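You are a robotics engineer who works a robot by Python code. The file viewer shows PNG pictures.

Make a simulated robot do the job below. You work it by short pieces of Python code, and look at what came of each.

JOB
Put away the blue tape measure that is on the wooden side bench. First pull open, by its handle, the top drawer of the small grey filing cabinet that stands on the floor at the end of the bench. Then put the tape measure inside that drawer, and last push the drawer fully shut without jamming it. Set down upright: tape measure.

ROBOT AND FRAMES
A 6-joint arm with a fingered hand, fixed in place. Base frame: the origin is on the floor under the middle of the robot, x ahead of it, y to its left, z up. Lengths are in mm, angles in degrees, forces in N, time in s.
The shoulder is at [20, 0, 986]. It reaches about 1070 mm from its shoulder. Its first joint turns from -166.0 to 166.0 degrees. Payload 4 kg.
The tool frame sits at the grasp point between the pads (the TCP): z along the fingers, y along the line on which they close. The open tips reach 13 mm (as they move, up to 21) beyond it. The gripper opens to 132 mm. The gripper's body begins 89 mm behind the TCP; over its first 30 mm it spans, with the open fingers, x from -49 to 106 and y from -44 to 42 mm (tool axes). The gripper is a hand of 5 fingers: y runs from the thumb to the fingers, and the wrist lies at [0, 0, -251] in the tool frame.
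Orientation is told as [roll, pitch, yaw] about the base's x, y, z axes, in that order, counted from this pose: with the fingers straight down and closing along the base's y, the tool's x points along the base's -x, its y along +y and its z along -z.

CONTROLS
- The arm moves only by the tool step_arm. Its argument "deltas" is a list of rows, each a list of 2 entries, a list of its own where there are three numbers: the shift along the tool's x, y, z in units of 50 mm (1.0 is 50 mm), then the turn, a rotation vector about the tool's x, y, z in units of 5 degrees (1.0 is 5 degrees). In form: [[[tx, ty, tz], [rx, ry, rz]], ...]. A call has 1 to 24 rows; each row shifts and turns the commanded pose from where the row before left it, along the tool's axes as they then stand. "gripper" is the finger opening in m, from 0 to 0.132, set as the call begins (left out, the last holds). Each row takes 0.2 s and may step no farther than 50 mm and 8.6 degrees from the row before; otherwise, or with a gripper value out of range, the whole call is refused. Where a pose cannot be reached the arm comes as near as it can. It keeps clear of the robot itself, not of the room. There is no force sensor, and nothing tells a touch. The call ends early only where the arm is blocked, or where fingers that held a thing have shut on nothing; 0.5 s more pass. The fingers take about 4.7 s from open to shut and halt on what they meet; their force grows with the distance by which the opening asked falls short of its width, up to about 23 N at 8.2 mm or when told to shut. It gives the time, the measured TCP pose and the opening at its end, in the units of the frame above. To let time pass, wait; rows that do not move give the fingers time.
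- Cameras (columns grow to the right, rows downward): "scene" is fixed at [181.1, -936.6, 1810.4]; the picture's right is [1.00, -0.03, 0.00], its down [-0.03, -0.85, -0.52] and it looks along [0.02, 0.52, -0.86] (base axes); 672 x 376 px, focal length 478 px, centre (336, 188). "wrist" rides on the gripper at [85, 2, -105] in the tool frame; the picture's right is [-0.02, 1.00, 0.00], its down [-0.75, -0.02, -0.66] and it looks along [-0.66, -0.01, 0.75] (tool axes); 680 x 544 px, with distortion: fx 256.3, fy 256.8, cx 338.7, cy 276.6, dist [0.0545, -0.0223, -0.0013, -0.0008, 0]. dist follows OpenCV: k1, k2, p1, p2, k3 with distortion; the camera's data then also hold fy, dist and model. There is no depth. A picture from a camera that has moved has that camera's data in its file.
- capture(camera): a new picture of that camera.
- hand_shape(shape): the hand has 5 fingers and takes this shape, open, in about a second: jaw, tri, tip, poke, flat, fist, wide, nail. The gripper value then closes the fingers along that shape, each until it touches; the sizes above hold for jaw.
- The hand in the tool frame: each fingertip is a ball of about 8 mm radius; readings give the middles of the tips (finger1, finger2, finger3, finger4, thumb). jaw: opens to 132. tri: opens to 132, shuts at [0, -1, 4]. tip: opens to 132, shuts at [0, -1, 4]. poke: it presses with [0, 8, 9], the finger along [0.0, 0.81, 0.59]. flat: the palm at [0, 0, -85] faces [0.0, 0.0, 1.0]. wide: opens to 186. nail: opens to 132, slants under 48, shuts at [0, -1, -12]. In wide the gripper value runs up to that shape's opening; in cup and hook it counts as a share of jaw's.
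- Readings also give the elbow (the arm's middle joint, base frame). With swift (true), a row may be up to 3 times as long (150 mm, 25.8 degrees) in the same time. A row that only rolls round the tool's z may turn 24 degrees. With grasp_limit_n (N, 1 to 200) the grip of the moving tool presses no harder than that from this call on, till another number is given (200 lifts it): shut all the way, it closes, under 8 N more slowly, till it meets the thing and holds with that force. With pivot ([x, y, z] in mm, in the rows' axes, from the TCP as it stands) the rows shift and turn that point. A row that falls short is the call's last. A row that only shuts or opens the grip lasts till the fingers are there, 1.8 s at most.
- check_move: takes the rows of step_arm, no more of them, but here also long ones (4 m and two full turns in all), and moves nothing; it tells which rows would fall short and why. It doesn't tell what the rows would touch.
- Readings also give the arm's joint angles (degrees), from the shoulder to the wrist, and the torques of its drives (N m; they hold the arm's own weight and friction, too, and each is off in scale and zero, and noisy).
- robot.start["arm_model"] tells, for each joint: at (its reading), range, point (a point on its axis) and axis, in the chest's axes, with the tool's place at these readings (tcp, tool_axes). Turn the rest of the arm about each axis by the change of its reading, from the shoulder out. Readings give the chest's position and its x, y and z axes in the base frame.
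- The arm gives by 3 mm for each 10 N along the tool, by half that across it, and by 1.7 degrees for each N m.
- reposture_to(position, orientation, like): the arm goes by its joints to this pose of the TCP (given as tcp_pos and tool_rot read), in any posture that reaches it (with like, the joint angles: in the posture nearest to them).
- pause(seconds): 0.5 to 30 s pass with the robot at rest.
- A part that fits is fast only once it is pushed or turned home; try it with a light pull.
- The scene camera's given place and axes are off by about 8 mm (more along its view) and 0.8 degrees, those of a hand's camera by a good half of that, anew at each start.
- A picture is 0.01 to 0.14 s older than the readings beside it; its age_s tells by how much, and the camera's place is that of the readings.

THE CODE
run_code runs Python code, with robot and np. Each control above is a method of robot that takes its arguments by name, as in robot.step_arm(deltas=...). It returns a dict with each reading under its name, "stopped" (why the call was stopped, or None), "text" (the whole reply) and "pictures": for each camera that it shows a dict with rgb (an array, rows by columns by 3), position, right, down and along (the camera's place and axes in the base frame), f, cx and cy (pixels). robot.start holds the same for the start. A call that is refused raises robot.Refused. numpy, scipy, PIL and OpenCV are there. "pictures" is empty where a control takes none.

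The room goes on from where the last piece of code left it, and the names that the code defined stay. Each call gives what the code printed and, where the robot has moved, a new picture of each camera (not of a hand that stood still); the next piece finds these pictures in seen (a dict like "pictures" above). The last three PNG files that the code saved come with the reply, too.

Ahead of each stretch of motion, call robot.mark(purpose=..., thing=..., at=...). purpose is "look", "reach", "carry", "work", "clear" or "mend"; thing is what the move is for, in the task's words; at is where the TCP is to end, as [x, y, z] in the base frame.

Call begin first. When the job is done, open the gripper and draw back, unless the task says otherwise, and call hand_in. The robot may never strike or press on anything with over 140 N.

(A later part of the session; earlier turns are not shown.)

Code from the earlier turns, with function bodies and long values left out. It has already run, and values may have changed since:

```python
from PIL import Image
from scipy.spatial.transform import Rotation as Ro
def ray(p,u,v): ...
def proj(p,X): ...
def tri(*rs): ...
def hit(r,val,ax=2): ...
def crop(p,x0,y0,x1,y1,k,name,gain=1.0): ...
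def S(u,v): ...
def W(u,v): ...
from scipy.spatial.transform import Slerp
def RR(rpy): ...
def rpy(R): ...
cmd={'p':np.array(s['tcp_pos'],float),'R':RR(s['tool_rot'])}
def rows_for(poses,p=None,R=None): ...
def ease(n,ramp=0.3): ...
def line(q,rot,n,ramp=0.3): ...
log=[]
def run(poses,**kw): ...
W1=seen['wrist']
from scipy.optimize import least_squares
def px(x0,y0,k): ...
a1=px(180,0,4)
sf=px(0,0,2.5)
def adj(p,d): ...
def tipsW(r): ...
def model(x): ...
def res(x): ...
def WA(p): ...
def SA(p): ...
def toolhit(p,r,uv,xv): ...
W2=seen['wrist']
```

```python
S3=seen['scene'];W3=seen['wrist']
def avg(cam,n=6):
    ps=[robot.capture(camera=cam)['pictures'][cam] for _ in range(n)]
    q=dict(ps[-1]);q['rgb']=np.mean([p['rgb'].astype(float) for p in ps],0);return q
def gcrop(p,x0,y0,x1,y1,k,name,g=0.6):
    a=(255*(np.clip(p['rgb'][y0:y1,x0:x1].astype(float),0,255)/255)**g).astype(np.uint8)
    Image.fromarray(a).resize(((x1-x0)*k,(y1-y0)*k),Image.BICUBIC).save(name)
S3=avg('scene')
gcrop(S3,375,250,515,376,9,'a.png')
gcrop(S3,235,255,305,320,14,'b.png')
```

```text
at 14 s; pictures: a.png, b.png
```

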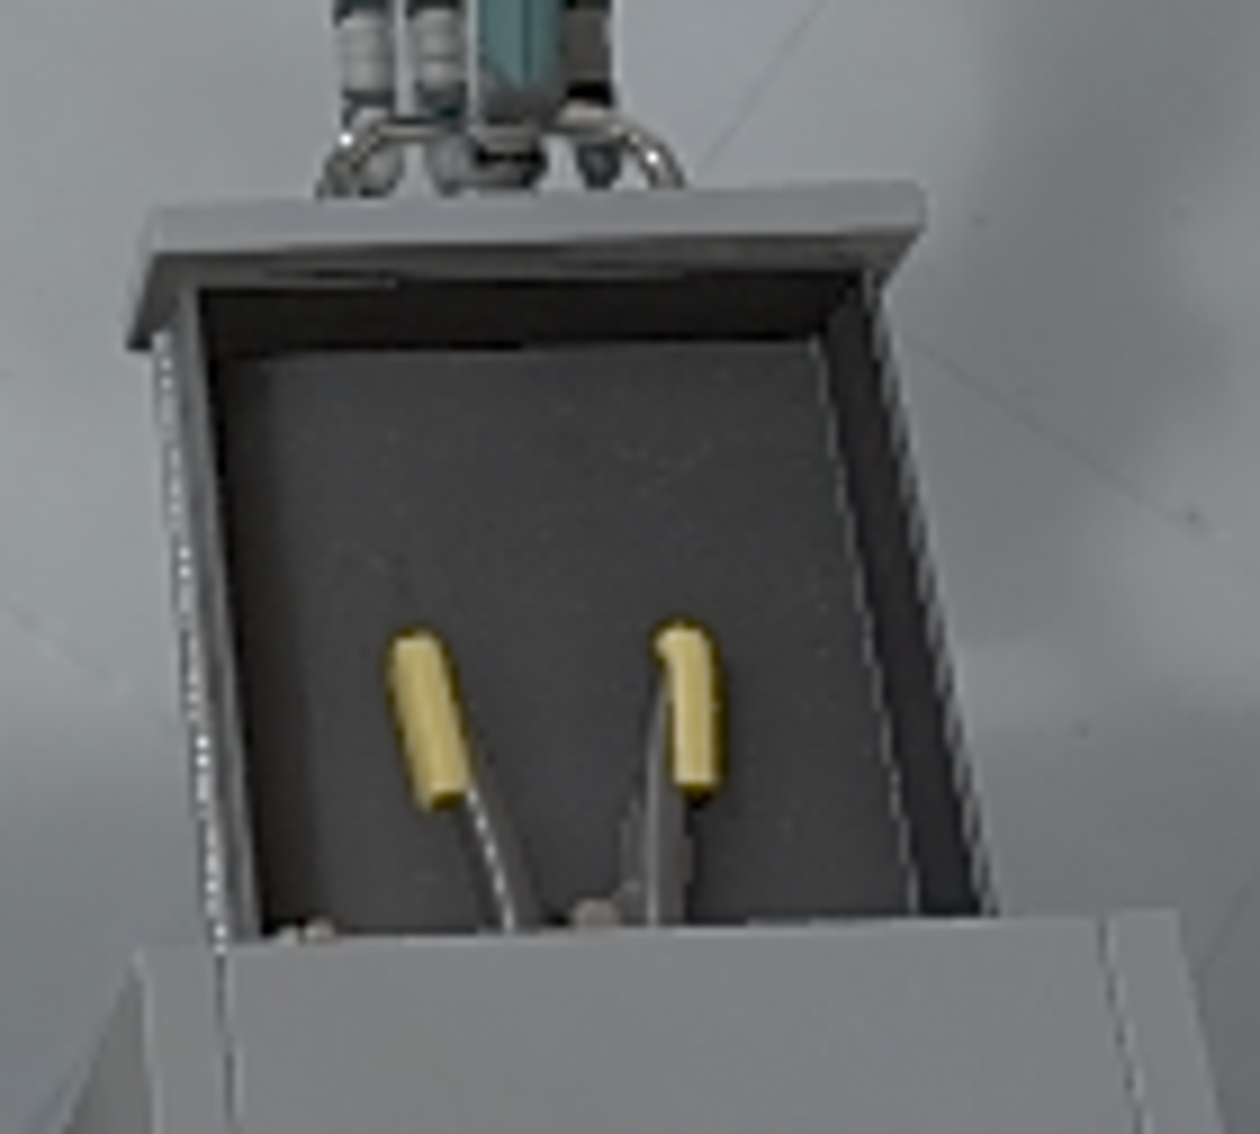

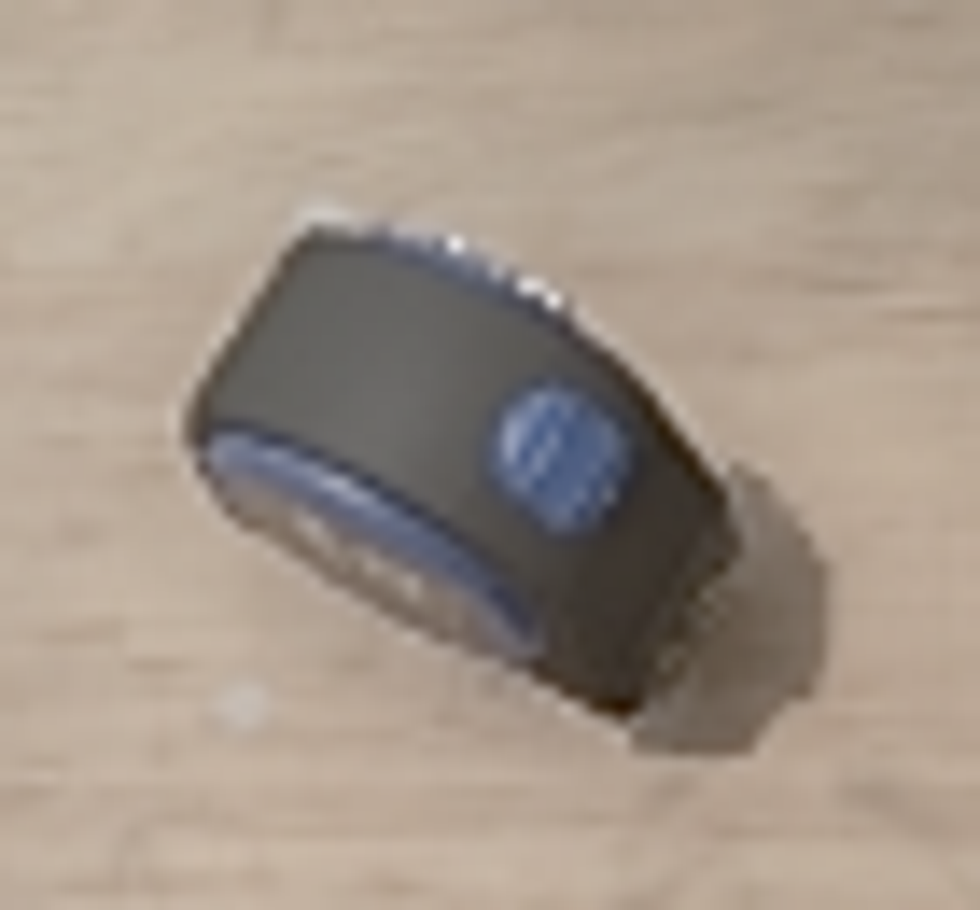

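```python
d3=px(375,250,9);t3=px(235,255,14);SS=SA(S3)
for n,uv,z in [('front out L',(150,207),597.8),('front out R',(917,181),597.8),('front in L',(153,254),597.8),('front in R',(927,228),597.8),('bot L',(127,349),502),('floor L',(218,358),512),('floor R',(818,338),512),('wall top L',(198,290),570),('wall top R',(862,268),570),('pl1',(415,628),520),('pl2',(685,622),520)]:
    print(n,hit(ray(SS,*d3(*uv)),z))
for z in (750,800,850):
    print(z,[hit(ray(SS,*t3(*uv)),z+h) for uv,h in [((185,425),45),((310,228),45),((740,540),30),((628,720),0)]])
P=[(np.array([450,-400,590.]),RR([-45,0,0])),(np.array([380,-420,880.]),RR([-20,0,-10])),(np.array([50,-590,950.]),RR([0,0,-33])),(np.array([50,-590,800.]),RR([0,0,-33])),(np.array([450,-545,900.]),RR([0,0,0])),(np.array([450,-545,550.]),RR([0,0,0]))]
print(robot.check_move(deltas=rows_for(P))['text'])
```

```text
front out L [ 335.37 -467.8   597.8 ]
front out R [ 564.63 -467.15  597.8 ]
front in L [ 334.93 -482.49  597.8 ]
front in R [ 564.88 -481.94  597.8 ]
bot L [ 336.01 -477.89  502.  ]
floor L [ 363.   -485.23  512.  ]
floor R [ 551.3  -484.88  512.  ]
wall top L [ 350.96 -483.93  570.  ]
wall top R [ 551.77 -483.57  570.  ]
pl1 [ 412.73 -573.83  520.  ]
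pl2 [ 493.98 -574.64  520.  ]
750 [array([  -9.85, -562.18,  795.  ]), array([   8.1 , -529.73,  795.  ]), array([  76.94, -578.68,  780.  ]), array([  56.49, -597.75,  750.  ])]
800 [array([  -0.42, -580.53,  845.  ]), array([  16.64, -549.68,  845.  ]), array([  82.02, -595.96,  830.  ]), array([  62.39, -613.65,  800.  ])]
850 [array([   9.  , -598.88,  895.  ]), array([  25.19, -569.63,  895.  ]), array([  87.1 , -613.25,  880.  ]), array([  68.29, -629.54,  850.  ])]
every row is in reach
fingertips at the last pose, as now bent (base frame): [[414.0, -541.0, 547.0], [437.0, -540.0, 546.0], [461.0, -540.0, 546.0], [484.0, -541.0, 547.0], [449.0, -548.0, 549.0]]
at 14 s; pictures: scene, wrist
```

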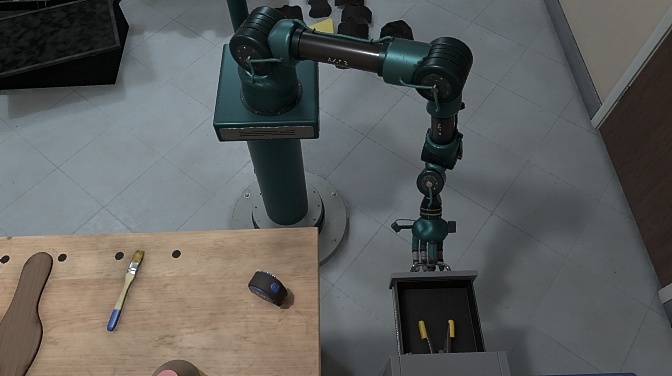

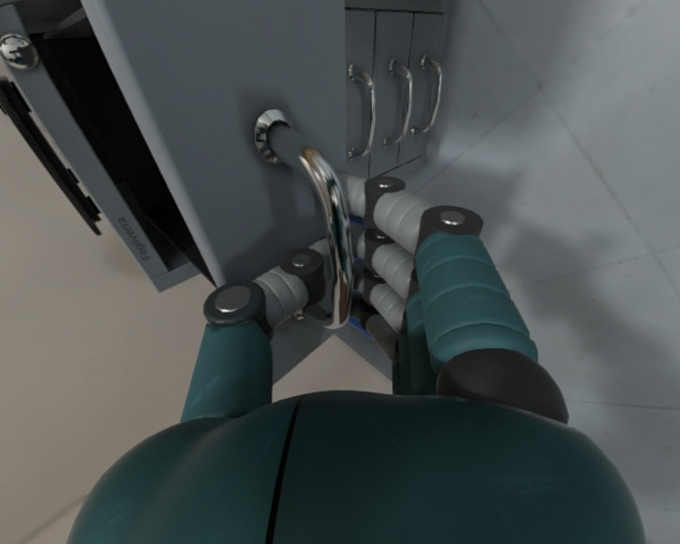

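```python
from math import comb
def bez(pts,rot,n,ramp=0.3,rs=(0,1)):
    P=np.array([cmd['p']]+[np.array(p,float) for p in pts]);m=len(P)-1
    t=np.linspace(0,1,400)[:,None]
    C=sum(comb(m,i)*t**i*(1-t)**(m-i)*P[i] for i in range(m+1))
    L=np.r_[0,np.cumsum(np.linalg.norm(np.diff(C,axis=0),axis=1))];L/=L[-1]
    Q=cmd['R'] if rot is None else RR(rot)
    sl=Slerp([0,1],Ro.from_matrix([cmd['R'],Q]))
    return [(np.array([np.interp(u,L,C[:,k]) for k in range(3)]),sl(float(np.clip((u-rs[0])/(rs[1]-rs[0]),0,1))).as_matrix()) for u in ease(n,ramp)]
def mx(P):
    R=np.array(rows_for(P));return np.linalg.norm(R[:,0],axis=1).max()*50,np.linalg.norm(R[:,1],axis=1).max()*5
def hold(n): return [(cmd['p'].copy(),cmd['R'].copy())]*n
robot.mark(purpose="clear",thing="top drawer handle",at=[450,-404,580])
r=run(hold(1)+line([450,-404,580],None,6,0.45),gripper=0.026)
```

```text
clock: 16.7
tcp_pos: [451.2, -402.7, 579.5]
tool_rot: [-45.0, 0.0, -0.3]
grip_width: 26.0
shape: jaw
fingertips: [[34.9, 20.8, 5.0], [12.2, 21.1, 4.5], [-12.4, 21.5, 4.5], [-35.2, 21.0, 5.2], [0.2, -23.2, 2.7]]
joint angles: [20.8, 71.4, 0.0, 108.8, 43.2, -14.5, -104.6]
joint torques: [-0.38, -28.75, -0.72, -0.85, 1.73, -0.2, 0.01]
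elbow: [436.9, -155.4, 1093.9]
joints allow a turn about the tool's z of: [270.0, -60.0]
chest position: [-0.6, -1.0, 986.2]
chest axes: [[1.0, 0.0, 0.0], [0.0, 1.0, 0.0], [0.0, 0.0, 1.0]]
cmd [ 450. -404.  580.] [-45.   0.   0.] stopped None
at 17 s; pictures: scene, wrist
```

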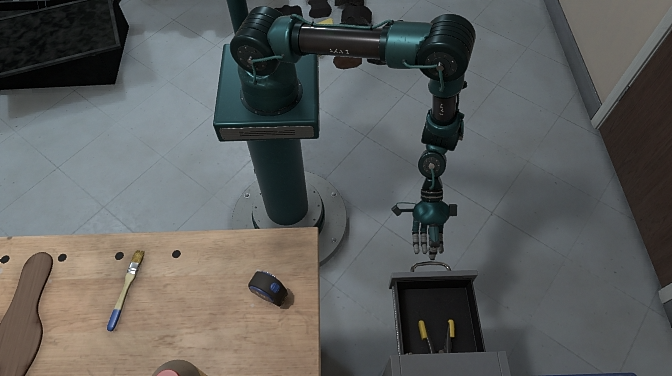

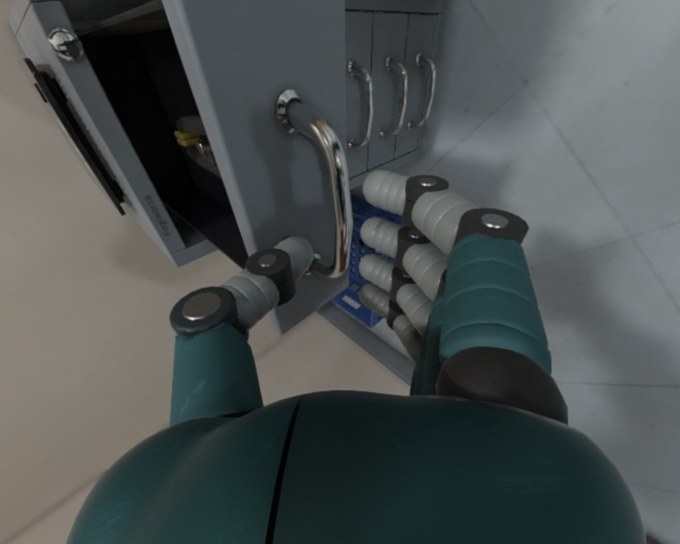

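```python
W4=seen['wrist'];S4=seen['scene'];r4=log[-1]
P=bez([[450,-390,900],[330,-520,1080],[48,-588,1000]],[0,0,-29],24,0.25,rs=(0.08,0.95))
print(mx(P));c=robot.check_move(deltas=rows_for(P));print(c['text'])
if c['text'].startswith('every'):
    robot.mark(purpose="reach",thing="blue tape measure",at=[45,-587,830])
    r=run(P,gripper=0.07)
```

```text
(np.float64(41.210261533836004), np.float64(3.392324332677193))
every row is in reach
fingertips at the last pose, as now bent (base frame): [[27.0, -552.0, 995.0], [47.0, -563.0, 995.0], [68.0, -574.0, 995.0], [88.0, -586.0, 995.0], [36.0, -607.0, 997.0]]
clock: 21.8
tcp_pos: [48.7, -587.1, 998.8]
tool_rot: [0.0, 0.1, -29.1]
grip_width: 69.0
shape: jaw
fingertips: [[34.5, 42.6, 5.2], [12.1, 42.3, 5.5], [-11.4, 43.0, 5.0], [-34.9, 42.6, 5.8], [-0.1, -44.1, 2.9]]
joint angles: [87.3, 27.9, 0.0, 87.8, 0.0, 64.4, -148.3]
joint torques: [0.69, -23.22, -0.96, -8.84, -0.08, -0.05, 0.0]
elbow: [30.0, -246.3, 1370.2]
joints allow a turn about the tool's z of: [320.0, -20.0]
chest position: [-0.6, -1.0, 986.2]
chest axes: [[1.0, 0.0, 0.0], [0.0, 1.0, 0.0], [0.0, 0.0, 1.0]]
cmd [  48. -588. 1000.] [  0.   0. -29.] stopped None
at 22 s; pictures: scene, wrist
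```

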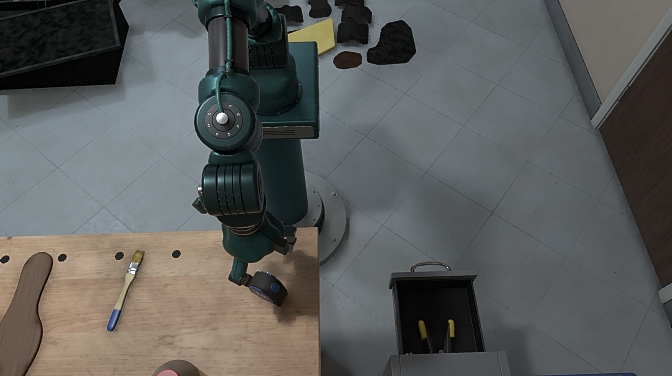

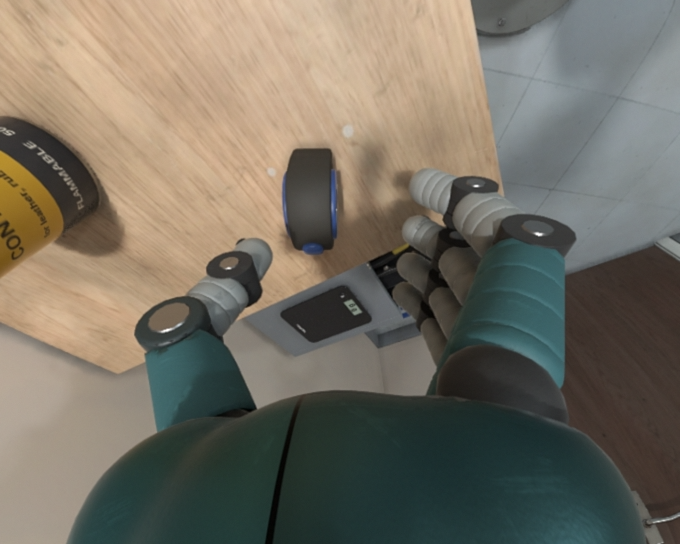

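```python
W5=avg('wrist',3);S5=avg('scene',3);r5=log[-1]
gcrop(W5,255,115,375,270,8,'a.png',0.8)
gcrop(S5,190,180,330,320,8,'b.png',0.7)
print('spot',tri(ray(WA(W5),271.5,172),ray(SS,*t3(243,705))))
print('button',tri(ray(WA(W5),313,249),ray(SS,*t3(560,460))))
for z in (800,850,880,900):
    print(z,hit(ray(WA(W5),470,0),z),hit(ray(WA(W5),497,170),z),hit(ray(WA(W5),365,262),z),hit(ray(SS,*sf(795,568)),z))
```

```text
spot (array([  18.01, -635.31,  881.46]), [0.7, 0.7])
button (array([  69.61, -622.34,  942.65]), [0.9, 0.9])
800 [  11.23 -437.5   800.  ] [ 167.06 -439.32  800.  ] [ 209.92 -632.62  800.  ] [ 146.44 -426.09  800.  ]
850 [   5.84 -454.62  850.  ] [ 136.62 -456.15  850.  ] [ 172.6  -618.38  850.  ] [ 148.18 -451.27  850.  ]
880 [   2.6  -464.88  880.  ] [ 118.36 -466.24  880.  ] [ 150.2  -609.83  880.  ] [ 149.22 -466.38  880.  ]
900 [   0.44 -471.73  900.  ] [ 106.19 -472.97  900.  ] [ 135.27 -604.14  900.  ] [ 149.91 -476.45  900.  ]
at 22 s; pictures: a.png, b.png
```

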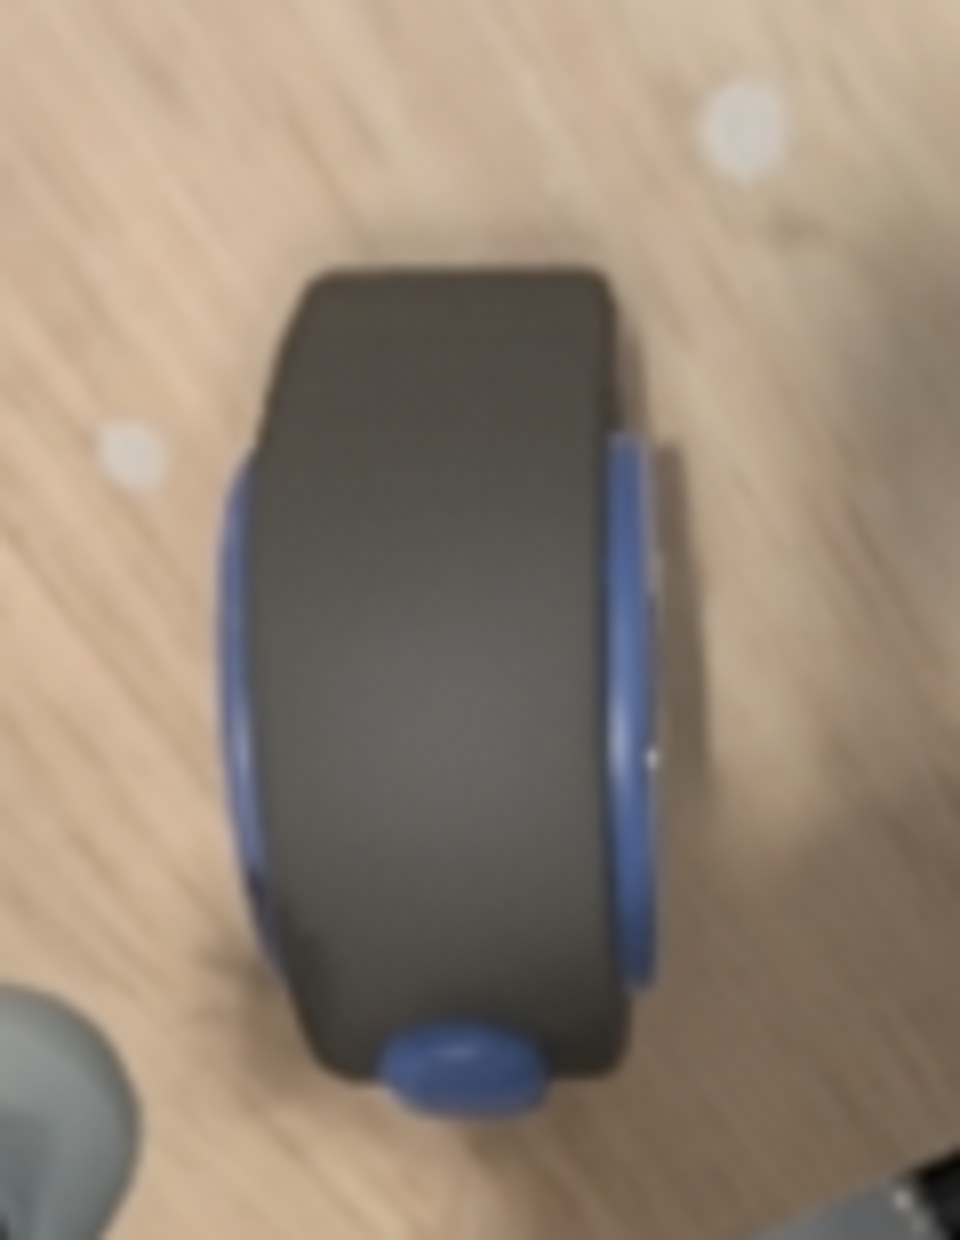

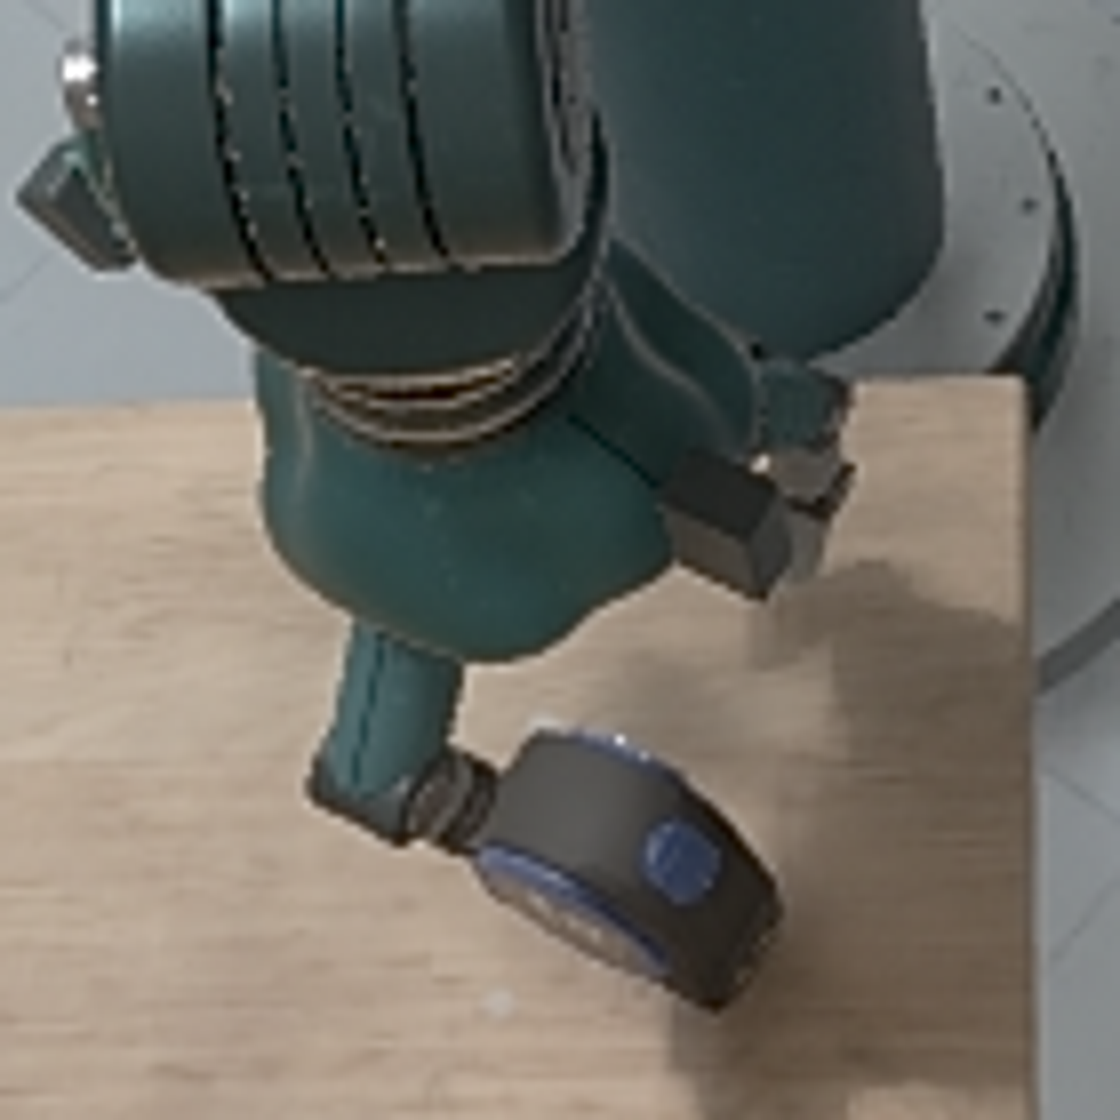

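```python
w5=px(255,115,8)
def drum(q,z0=880.5,R=None,hw=None):
    cx,cy,yaw,Rr,h,zc=q;Rr=R or Rr;h=hw or h
    a=np.array([np.cos(np.radians(yaw)),np.sin(np.radians(yaw)),0]);b=np.array([-a[1],a[0],0])
    t=np.linspace(0,2*np.pi,90)[:,None]
    ring=np.array([cx,cy,z0+zc])+Rr*(np.cos(t)*a+np.sin(t)*np.array([0,0,1]))
    return np.vstack([ring+h*b,ring-h*b])
from scipy.spatial import ConvexHull
def hd(P,pts):
    E=ConvexHull(P).equations;return (np.array(pts)@E[:,:2].T+E[:,2]).max(1)
pw=[w5(*u) for u in [(248,620),(262,430),(295,315),(350,268),(580,266),(610,600),(612,400),(626,1000),(350,1078),(600,1078),(270,900)]]
ps=[t3(*u) for u in [(205,385),(290,250),(420,255),(620,360),(700,465),(520,300),(195,460)]]
fr=least_squares(lambda q:np.r_[hd(proj(WA(W5),drum(q)),pw),2*hd(proj(SS,drum(q)),ps),(q[5]-q[3])/1],[55,-613,-29,34,16,34],diff_step=1e-4)
print(fr.x,fr.fun)
from PIL import ImageDraw
def over(p,pa,pts,box,k,name,g=.7):
    gcrop(p,*box,k,name,g);im=Image.open(name);d=ImageDraw.Draw(im)
    for u,v in (proj(pa,pts)+.5-box[:2])*k:d.ellipse([u-2,v-2,u+2,v+2],fill=(255,0,0))
    im.save(name)
over(W5,WA(W5),drum(fr.x),(255,115,375,270),6,'a.png');over(S3,SS,drum(fr.x),(235,255,305,320),12,'b.png')
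```

```text
[  48.6  -609.8   -29.56   36.61   14.2    32.37] [ 0.14 -1.39 -1.51  4.26  4.09 -0.16  1.29  1.18  1.11  1.59  0.92 -4.22
 -3.86 -1.34  0.72 -1.84 -0.3   0.56 -4.24]
at 22 s; pictures: a.png, b.png
```

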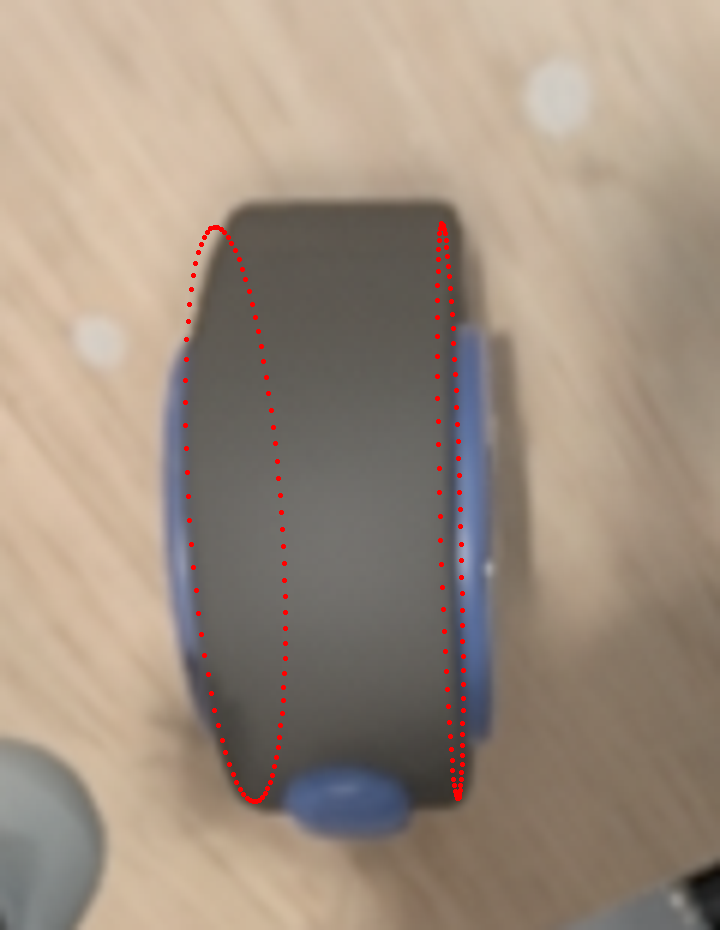

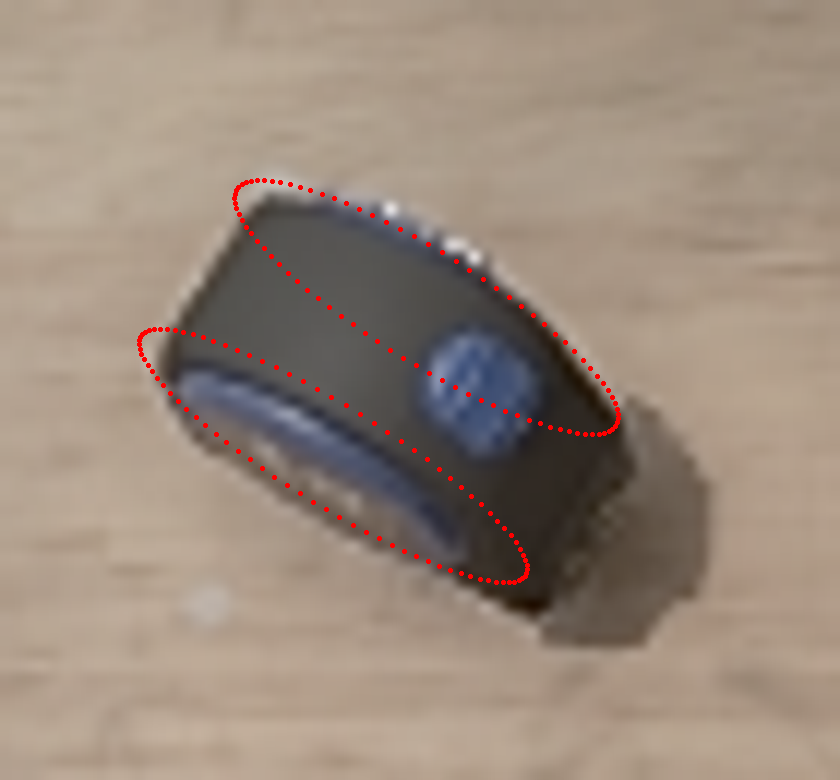

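```python
robot.mark(purpose="reach",thing="blue tape measure",at=[51,-610.5,920])
r=run(bez([[51,-610.5,985],[51,-610.5,970],[51,-610.5,920]],[0,0,-29.5],8),gripper=0.058)
```

```text
clock: 23.8
tcp_pos: [50.3, -609.8, 920.5]
tool_rot: [0.1, 0.1, -29.5]
grip_width: 58.3
shape: jaw
fingertips: [[35.0, 36.8, 4.7], [12.0, 38.1, 4.9], [-11.4, 38.2, 4.9], [-35.3, 36.9, 5.2], [-1.1, -39.2, 3.2]]
joint angles: [87.1, 34.7, 0.0, 89.2, 0.1, 56.3, -147.7]
joint torques: [0.23, -26.29, -0.97, -8.36, -0.17, -0.07, 0.06]
elbow: [35.5, -290.7, 1337.2]
joints allow a turn about the tool's z of: [320.0, -20.0]
chest position: [-0.6, -1.0, 986.2]
chest axes: [[1.0, 0.0, 0.0], [0.0, 1.0, 0.0], [0.0, 0.0, 1.0]]
cmd [  51.  -610.5  920. ] [  0.    0.  -29.5] stopped None
at 24 s; pictures: scene, wrist
```

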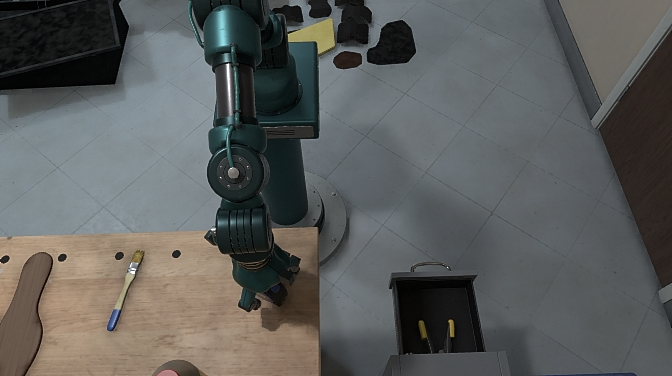

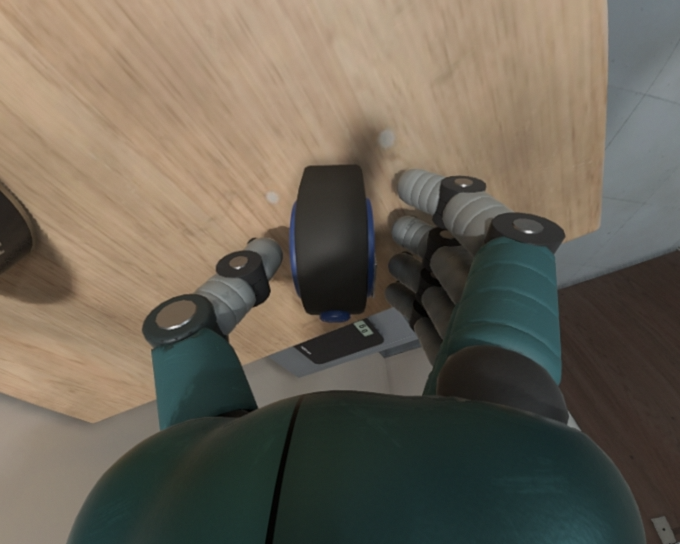

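```python
W6=seen['wrist'];r6=log[-1]
print('spot',tri(ray(WA(W5),*w5(131,456)),ray(WA(W6),272,197),ray(SS,*t3(243,705))),tri(ray(WA(W5),*w5(744,131)),ray(WA(W6),387,139)))
robot.mark(purpose="reach",thing="blue tape measure",at=[51,-610.5,920])
r=run(hold(1),gripper=0.0,grasp_limit_n=16)
```

```text
spot (array([  17.66, -635.28,  880.88]), [0.5, 0.3, 0.4]) (array([  24.25, -562.34,  883.13]), [0.3, 0.3])
clock: 25.9
tcp_pos: [50.3, -609.9, 920.6]
tool_rot: [0.1, 0.1, -29.5]
grip_width: 26.8
shape: jaw
fingertips: [[34.8, 20.9, 6.1], [12.0, 20.8, 5.3], [-12.6, 20.7, 4.8], [-35.2, 21.7, 4.7], [-0.6, -23.9, 3.0]]
joint angles: [87.1, 34.7, 0.0, 89.2, 0.0, 56.3, -147.7]
joint torques: [0.12, -26.57, -1.04, -8.75, -0.12, 0.16, 0.05]
elbow: [35.5, -290.7, 1337.2]
joints allow a turn about the tool's z of: [320.0, -20.0]
chest position: [-0.6, -1.0, 986.2]
chest axes: [[1.0, 0.0, 0.0], [0.0, 1.0, 0.0], [0.0, 0.0, 1.0]]
cmd [  51.  -610.5  920. ] [  0.    0.  -29.5] stopped None
at 26 s; pictures: scene, wrist
```

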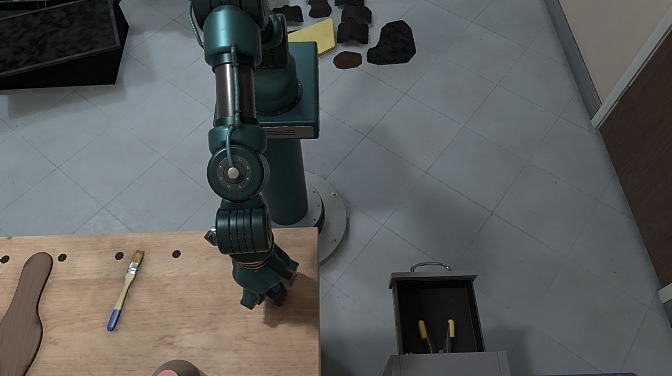

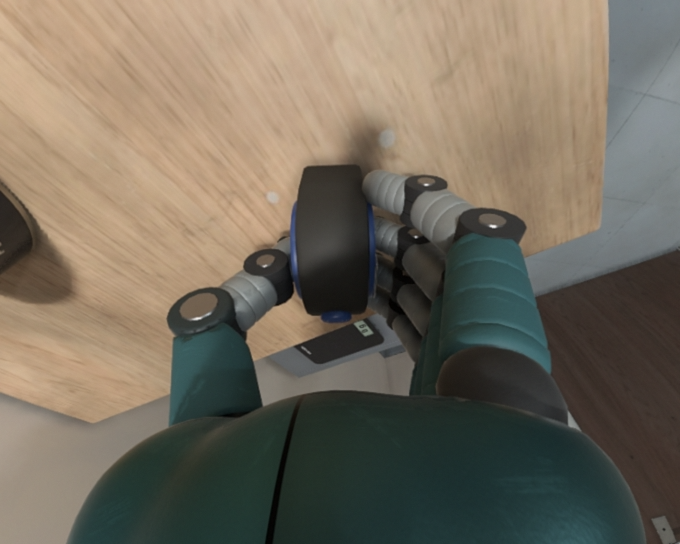

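```python
W7=seen['wrist'];r7=log[-1]
P=bez([[51,-610.5,1050],[453,-537,1080],[453,-537,680]],[0,0,-90],22,0.3,rs=(0.08,0.9))
print(mx(P));print(np.array([p for p,_ in P])[::2]);c=robot.check_move(deltas=rows_for(P));print(c['text'])
if c['text'].startswith('every'):
    robot.mark(purpose="carry",thing="blue tape measure",at=[453,-537,551])
    r=run(P)
```

```text
(np.float64(42.52302808271915), np.float64(4.783410800709211))
[[  51.08 -610.48  923.22]
 [  57.7  -609.28  947.92]
 [  93.33 -602.76  983.67]
 [ 165.69 -589.53 1005.75]
 [ 248.8  -574.33  999.56]
 [ 325.43 -560.32  966.24]
 [ 386.84 -549.1   908.99]
 [ 427.51 -541.66  834.94]
 [ 446.98 -538.1   760.28]
 [ 452.27 -537.13  709.  ]
 [ 452.99 -537.    683.22]]
every row is in reach
fingertips at the last pose, as now bent (base frame): [[473.0, -501.0, 675.0], [473.0, -524.0, 675.0], [473.0, -548.0, 675.0], [473.0, -571.0, 675.0], [428.0, -536.0, 677.0]]
clock: 30.8
tcp_pos: [452.0, -534.3, 680.6]
tool_rot: [-0.1, -0.1, -90.1]
grip_width: 27.0
shape: jaw
fingertips: [[35.4, 21.0, 6.5], [11.8, 21.2, 6.3], [-12.6, 20.7, 4.8], [-35.2, 21.7, 4.7], [-0.6, -23.9, 3.0]]
joint angles: [51.0, 61.2, 0.0, 76.6, 0.1, 42.2, -51.0]
joint torques: [-0.07, -34.56, -1.0, -8.12, -0.23, 0.06, 0.06]
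elbow: [281.6, -328.0, 1170.5]
joints allow a turn about the tool's z of: [220.0, -120.0]
chest position: [-0.6, -1.0, 986.2]
chest axes: [[1.0, 0.0, 0.0], [0.0, 1.0, 0.0], [0.0, 0.0, 1.0]]
cmd [ 453. -537.  680.] [  0.   0. -90.] stopped None
at 31 s; pictures: scene, wrist
```

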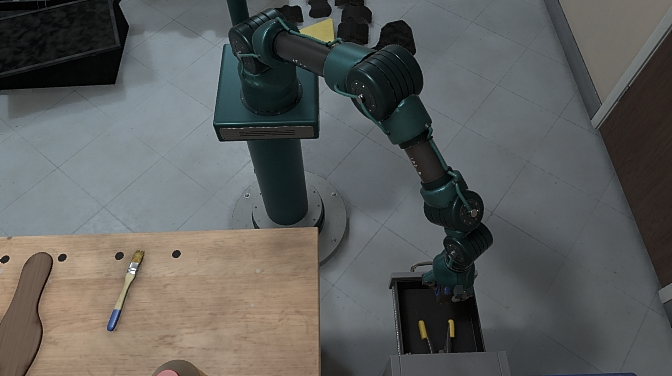

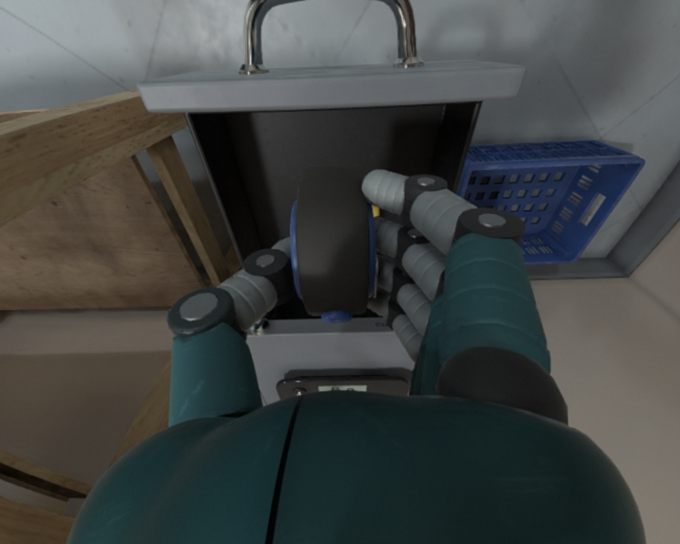

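```python
W8=avg('wrist',5);S8=avg('scene',3);r8=log[-1]
gcrop(W8,125,40,535,345,4,'a.png',0.5)
gcrop(W4,40,0,300,280,4,'b.png',0.45)
```

```text
at 31 s; pictures: a.png, b.png
```

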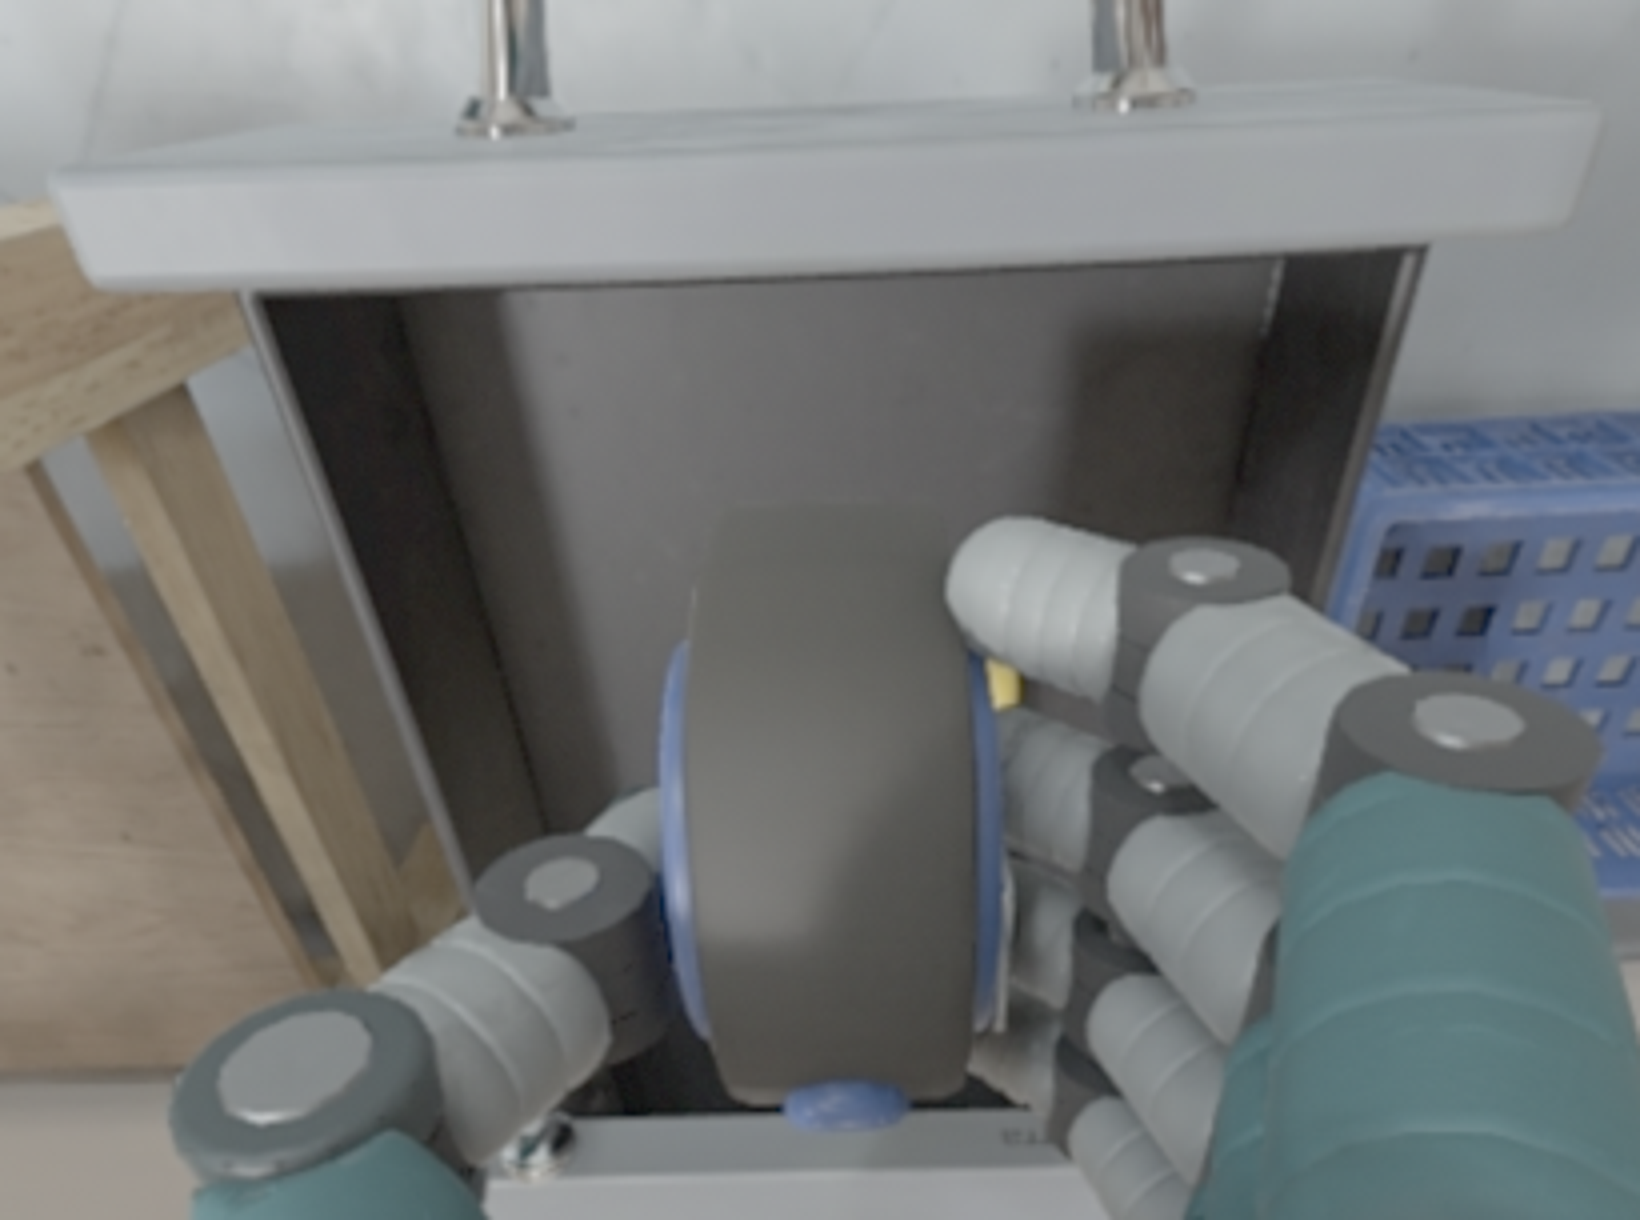

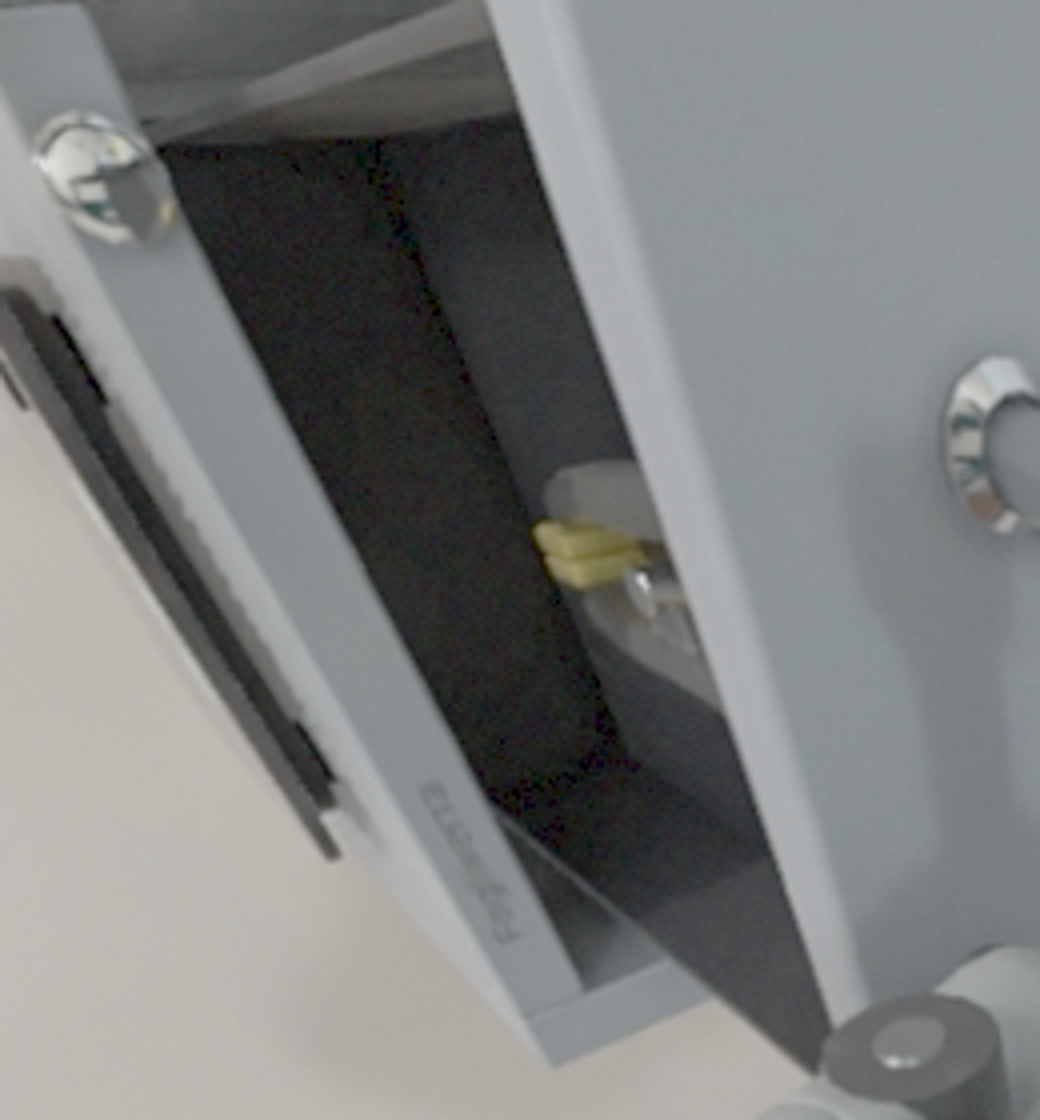

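```python
w8=px(125,40,4);A8=WA(W8)
for n,uv,z in [('footL',(517,122),551.6),('footR',(1134,99),551.6),('TL',(50,178),597.8),('TR',(1600,105),597.8),('inL',(97,288),597.8),('inR',(1563,225),597.8)]:print(n,hit(ray(A8,*w8(*uv)),z))
for z in (503,508,513,518):
    print(z,'L',[round(hit(ray(A8,*w8(*u)),z)[0],1) for u in [(405,320),(455,530),(540,810)]],'R',[round(hit(ray(A8,*w8(*u)),z)[0],1) for u in [(1277,270),(1240,490)]],'sceneR',[round(hit(ray(SS,*d3(*u)),z)[0],1) for u in [(818,345),(915,905)]])
for z in (555,565,575):
    print(z,'L',[round(hit(ray(A8,*w8(*u)),z)[0],1) for u in [(258,297),(470,880)]],'R',[round(hit(ray(A8,*w8(*u)),z)[0],1) for u in [(1405,255),(1312,590)]],'scene',[round(hit(ray(SS,*d3(*u)),z)[0],1) for u in [(198,292),(260,925),(862,270),(978,905)]])
```

```text
footL [ 396.39 -467.42  551.6 ]
footR [ 506.92 -467.51  551.6 ]
TL [ 337.22 -469.84  597.8 ]
TR [ 564.55 -468.15  597.8 ]
inL [ 336.91 -483.71  597.8 ]
inR [ 565.26 -482.32  597.8 ]
503 L [np.float64(347.7), np.float64(344.8), np.float64(345.9)] R [np.float64(555.0), np.float64(557.4)] sceneR [np.float64(553.5), np.float64(552.7)]
508 L [np.float64(349.6), np.float64(346.8), np.float64(347.8)] R [np.float64(553.3), np.float64(555.7)] sceneR [np.float64(552.1), np.float64(551.3)]
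513 L [np.float64(351.5), np.float64(348.7), np.float64(349.7)] R [np.float64(551.6), np.float64(554.0)] sceneR [np.float64(550.6), np.float64(549.9)]
518 L [np.float64(353.4), np.float64(350.7), np.float64(351.7)] R [np.float64(549.9), np.float64(552.3)] sceneR [np.float64(549.2), np.float64(548.5)]
555 L [np.float64(340.4), np.float64(340.2)] R [np.float64(561.1), np.float64(561.2)] scene [np.float64(352.9), np.float64(352.5), np.float64(556.1), np.float64(555.7)]
565 L [np.float64(345.4), np.float64(345.1)] R [np.float64(556.8), np.float64(556.8)] scene [np.float64(351.6), np.float64(351.1), np.float64(553.2), np.float64(552.7)]
575 L [np.float64(350.3), np.float64(350.1)] R [np.float64(552.4), np.float64(552.5)] scene [np.float64(350.2), np.float64(349.8), np.float64(550.2), np.float64(549.8)]
at 31 s; pictures: none, as the robot has not moved
```

```python
robot.mark(purpose="carry",thing="blue tape measure",at=[454,-539,552])
zs=[672,655,633,611,591,576,566,560,556,553.5,552]
P=[(np.array([454,-539,z],float),RR([0,0,-90])) for z in zs]
r=run(P)
```

```text
clock: 33.2
tcp_pos: [453.8, -538.9, 554.9]
tool_rot: [0.0, -0.1, -90.1]
grip_width: 27.0
shape: jaw
fingertips: [[35.3, 21.7, 5.3], [11.8, 21.2, 6.3], [-12.6, 20.7, 4.8], [-35.2, 21.7, 4.7], [-0.6, -23.9, 3.0]]
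joint angles: [51.2, 74.0, 0.0, 70.0, 0.1, 36.0, -51.1]
joint torques: [0.03, -32.71, -0.36, -5.63, -0.35, -0.39, -0.02]
elbow: [300.7, -348.4, 1072.0]
joints allow a turn about the tool's z of: [220.0, -120.0]
chest position: [-0.7, -1.0, 986.2]
chest axes: [[1.0, 0.0, 0.0001], [0.0, 1.0, 0.0], [-0.0001, 0.0, 1.0]]
cmd [ 454. -539.  552.] [  0.   0. -90.] stopped None
at 33 s; pictures: scene, wrist
```

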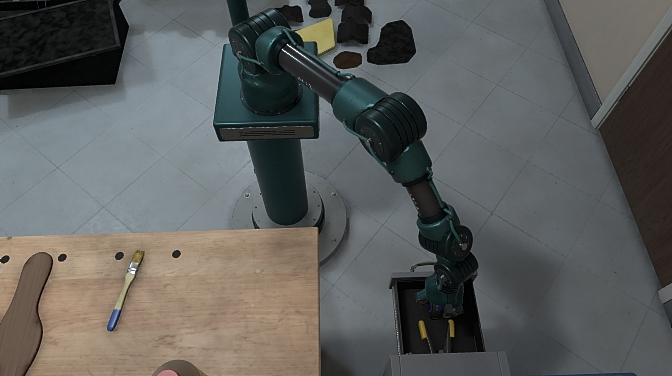

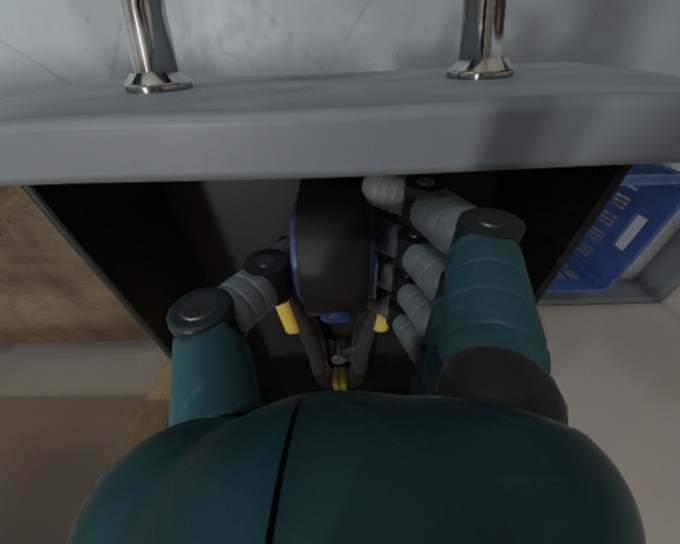

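```python
robot.mark(purpose="clear",thing="blue tape measure",at=[454,-535,635])
r=run(hold(1)+bez([[454,-539,610],[454,-535,635]],None,6,0.35),gripper=0.058,grasp_limit_n=200)
gcrop(seen['wrist'],125,40,535,400,3,'a.png',0.5)
```

```text
clock: 36.3
tcp_pos: [453.0, -533.4, 633.7]
tool_rot: [-0.1, -0.1, -90.1]
grip_width: 57.2
shape: jaw
fingertips: [[34.0, 36.3, 4.7], [11.7, 36.4, 4.8], [-11.6, 36.2, 5.0], [-35.7, 36.7, 5.3], [0.8, -39.3, 2.9]]
joint angles: [51.0, 65.5, 0.0, 75.3, 0.1, 39.2, -50.9]
joint torques: [0.12, -33.82, -0.98, -7.5, -0.18, 0.04, 0.0]
elbow: [289.3, -335.3, 1137.9]
joints allow a turn about the tool's z of: [220.0, -120.0]
chest position: [-0.6, -1.0, 986.2]
chest axes: [[1.0, 0.0, 0.0], [0.0, 1.0, 0.0], [0.0, 0.0, 1.0]]
cmd [ 454. -535.  635.] [  0.   0. -90.] stopped None
at 36 s; pictures: scene, wrist, a.png
```

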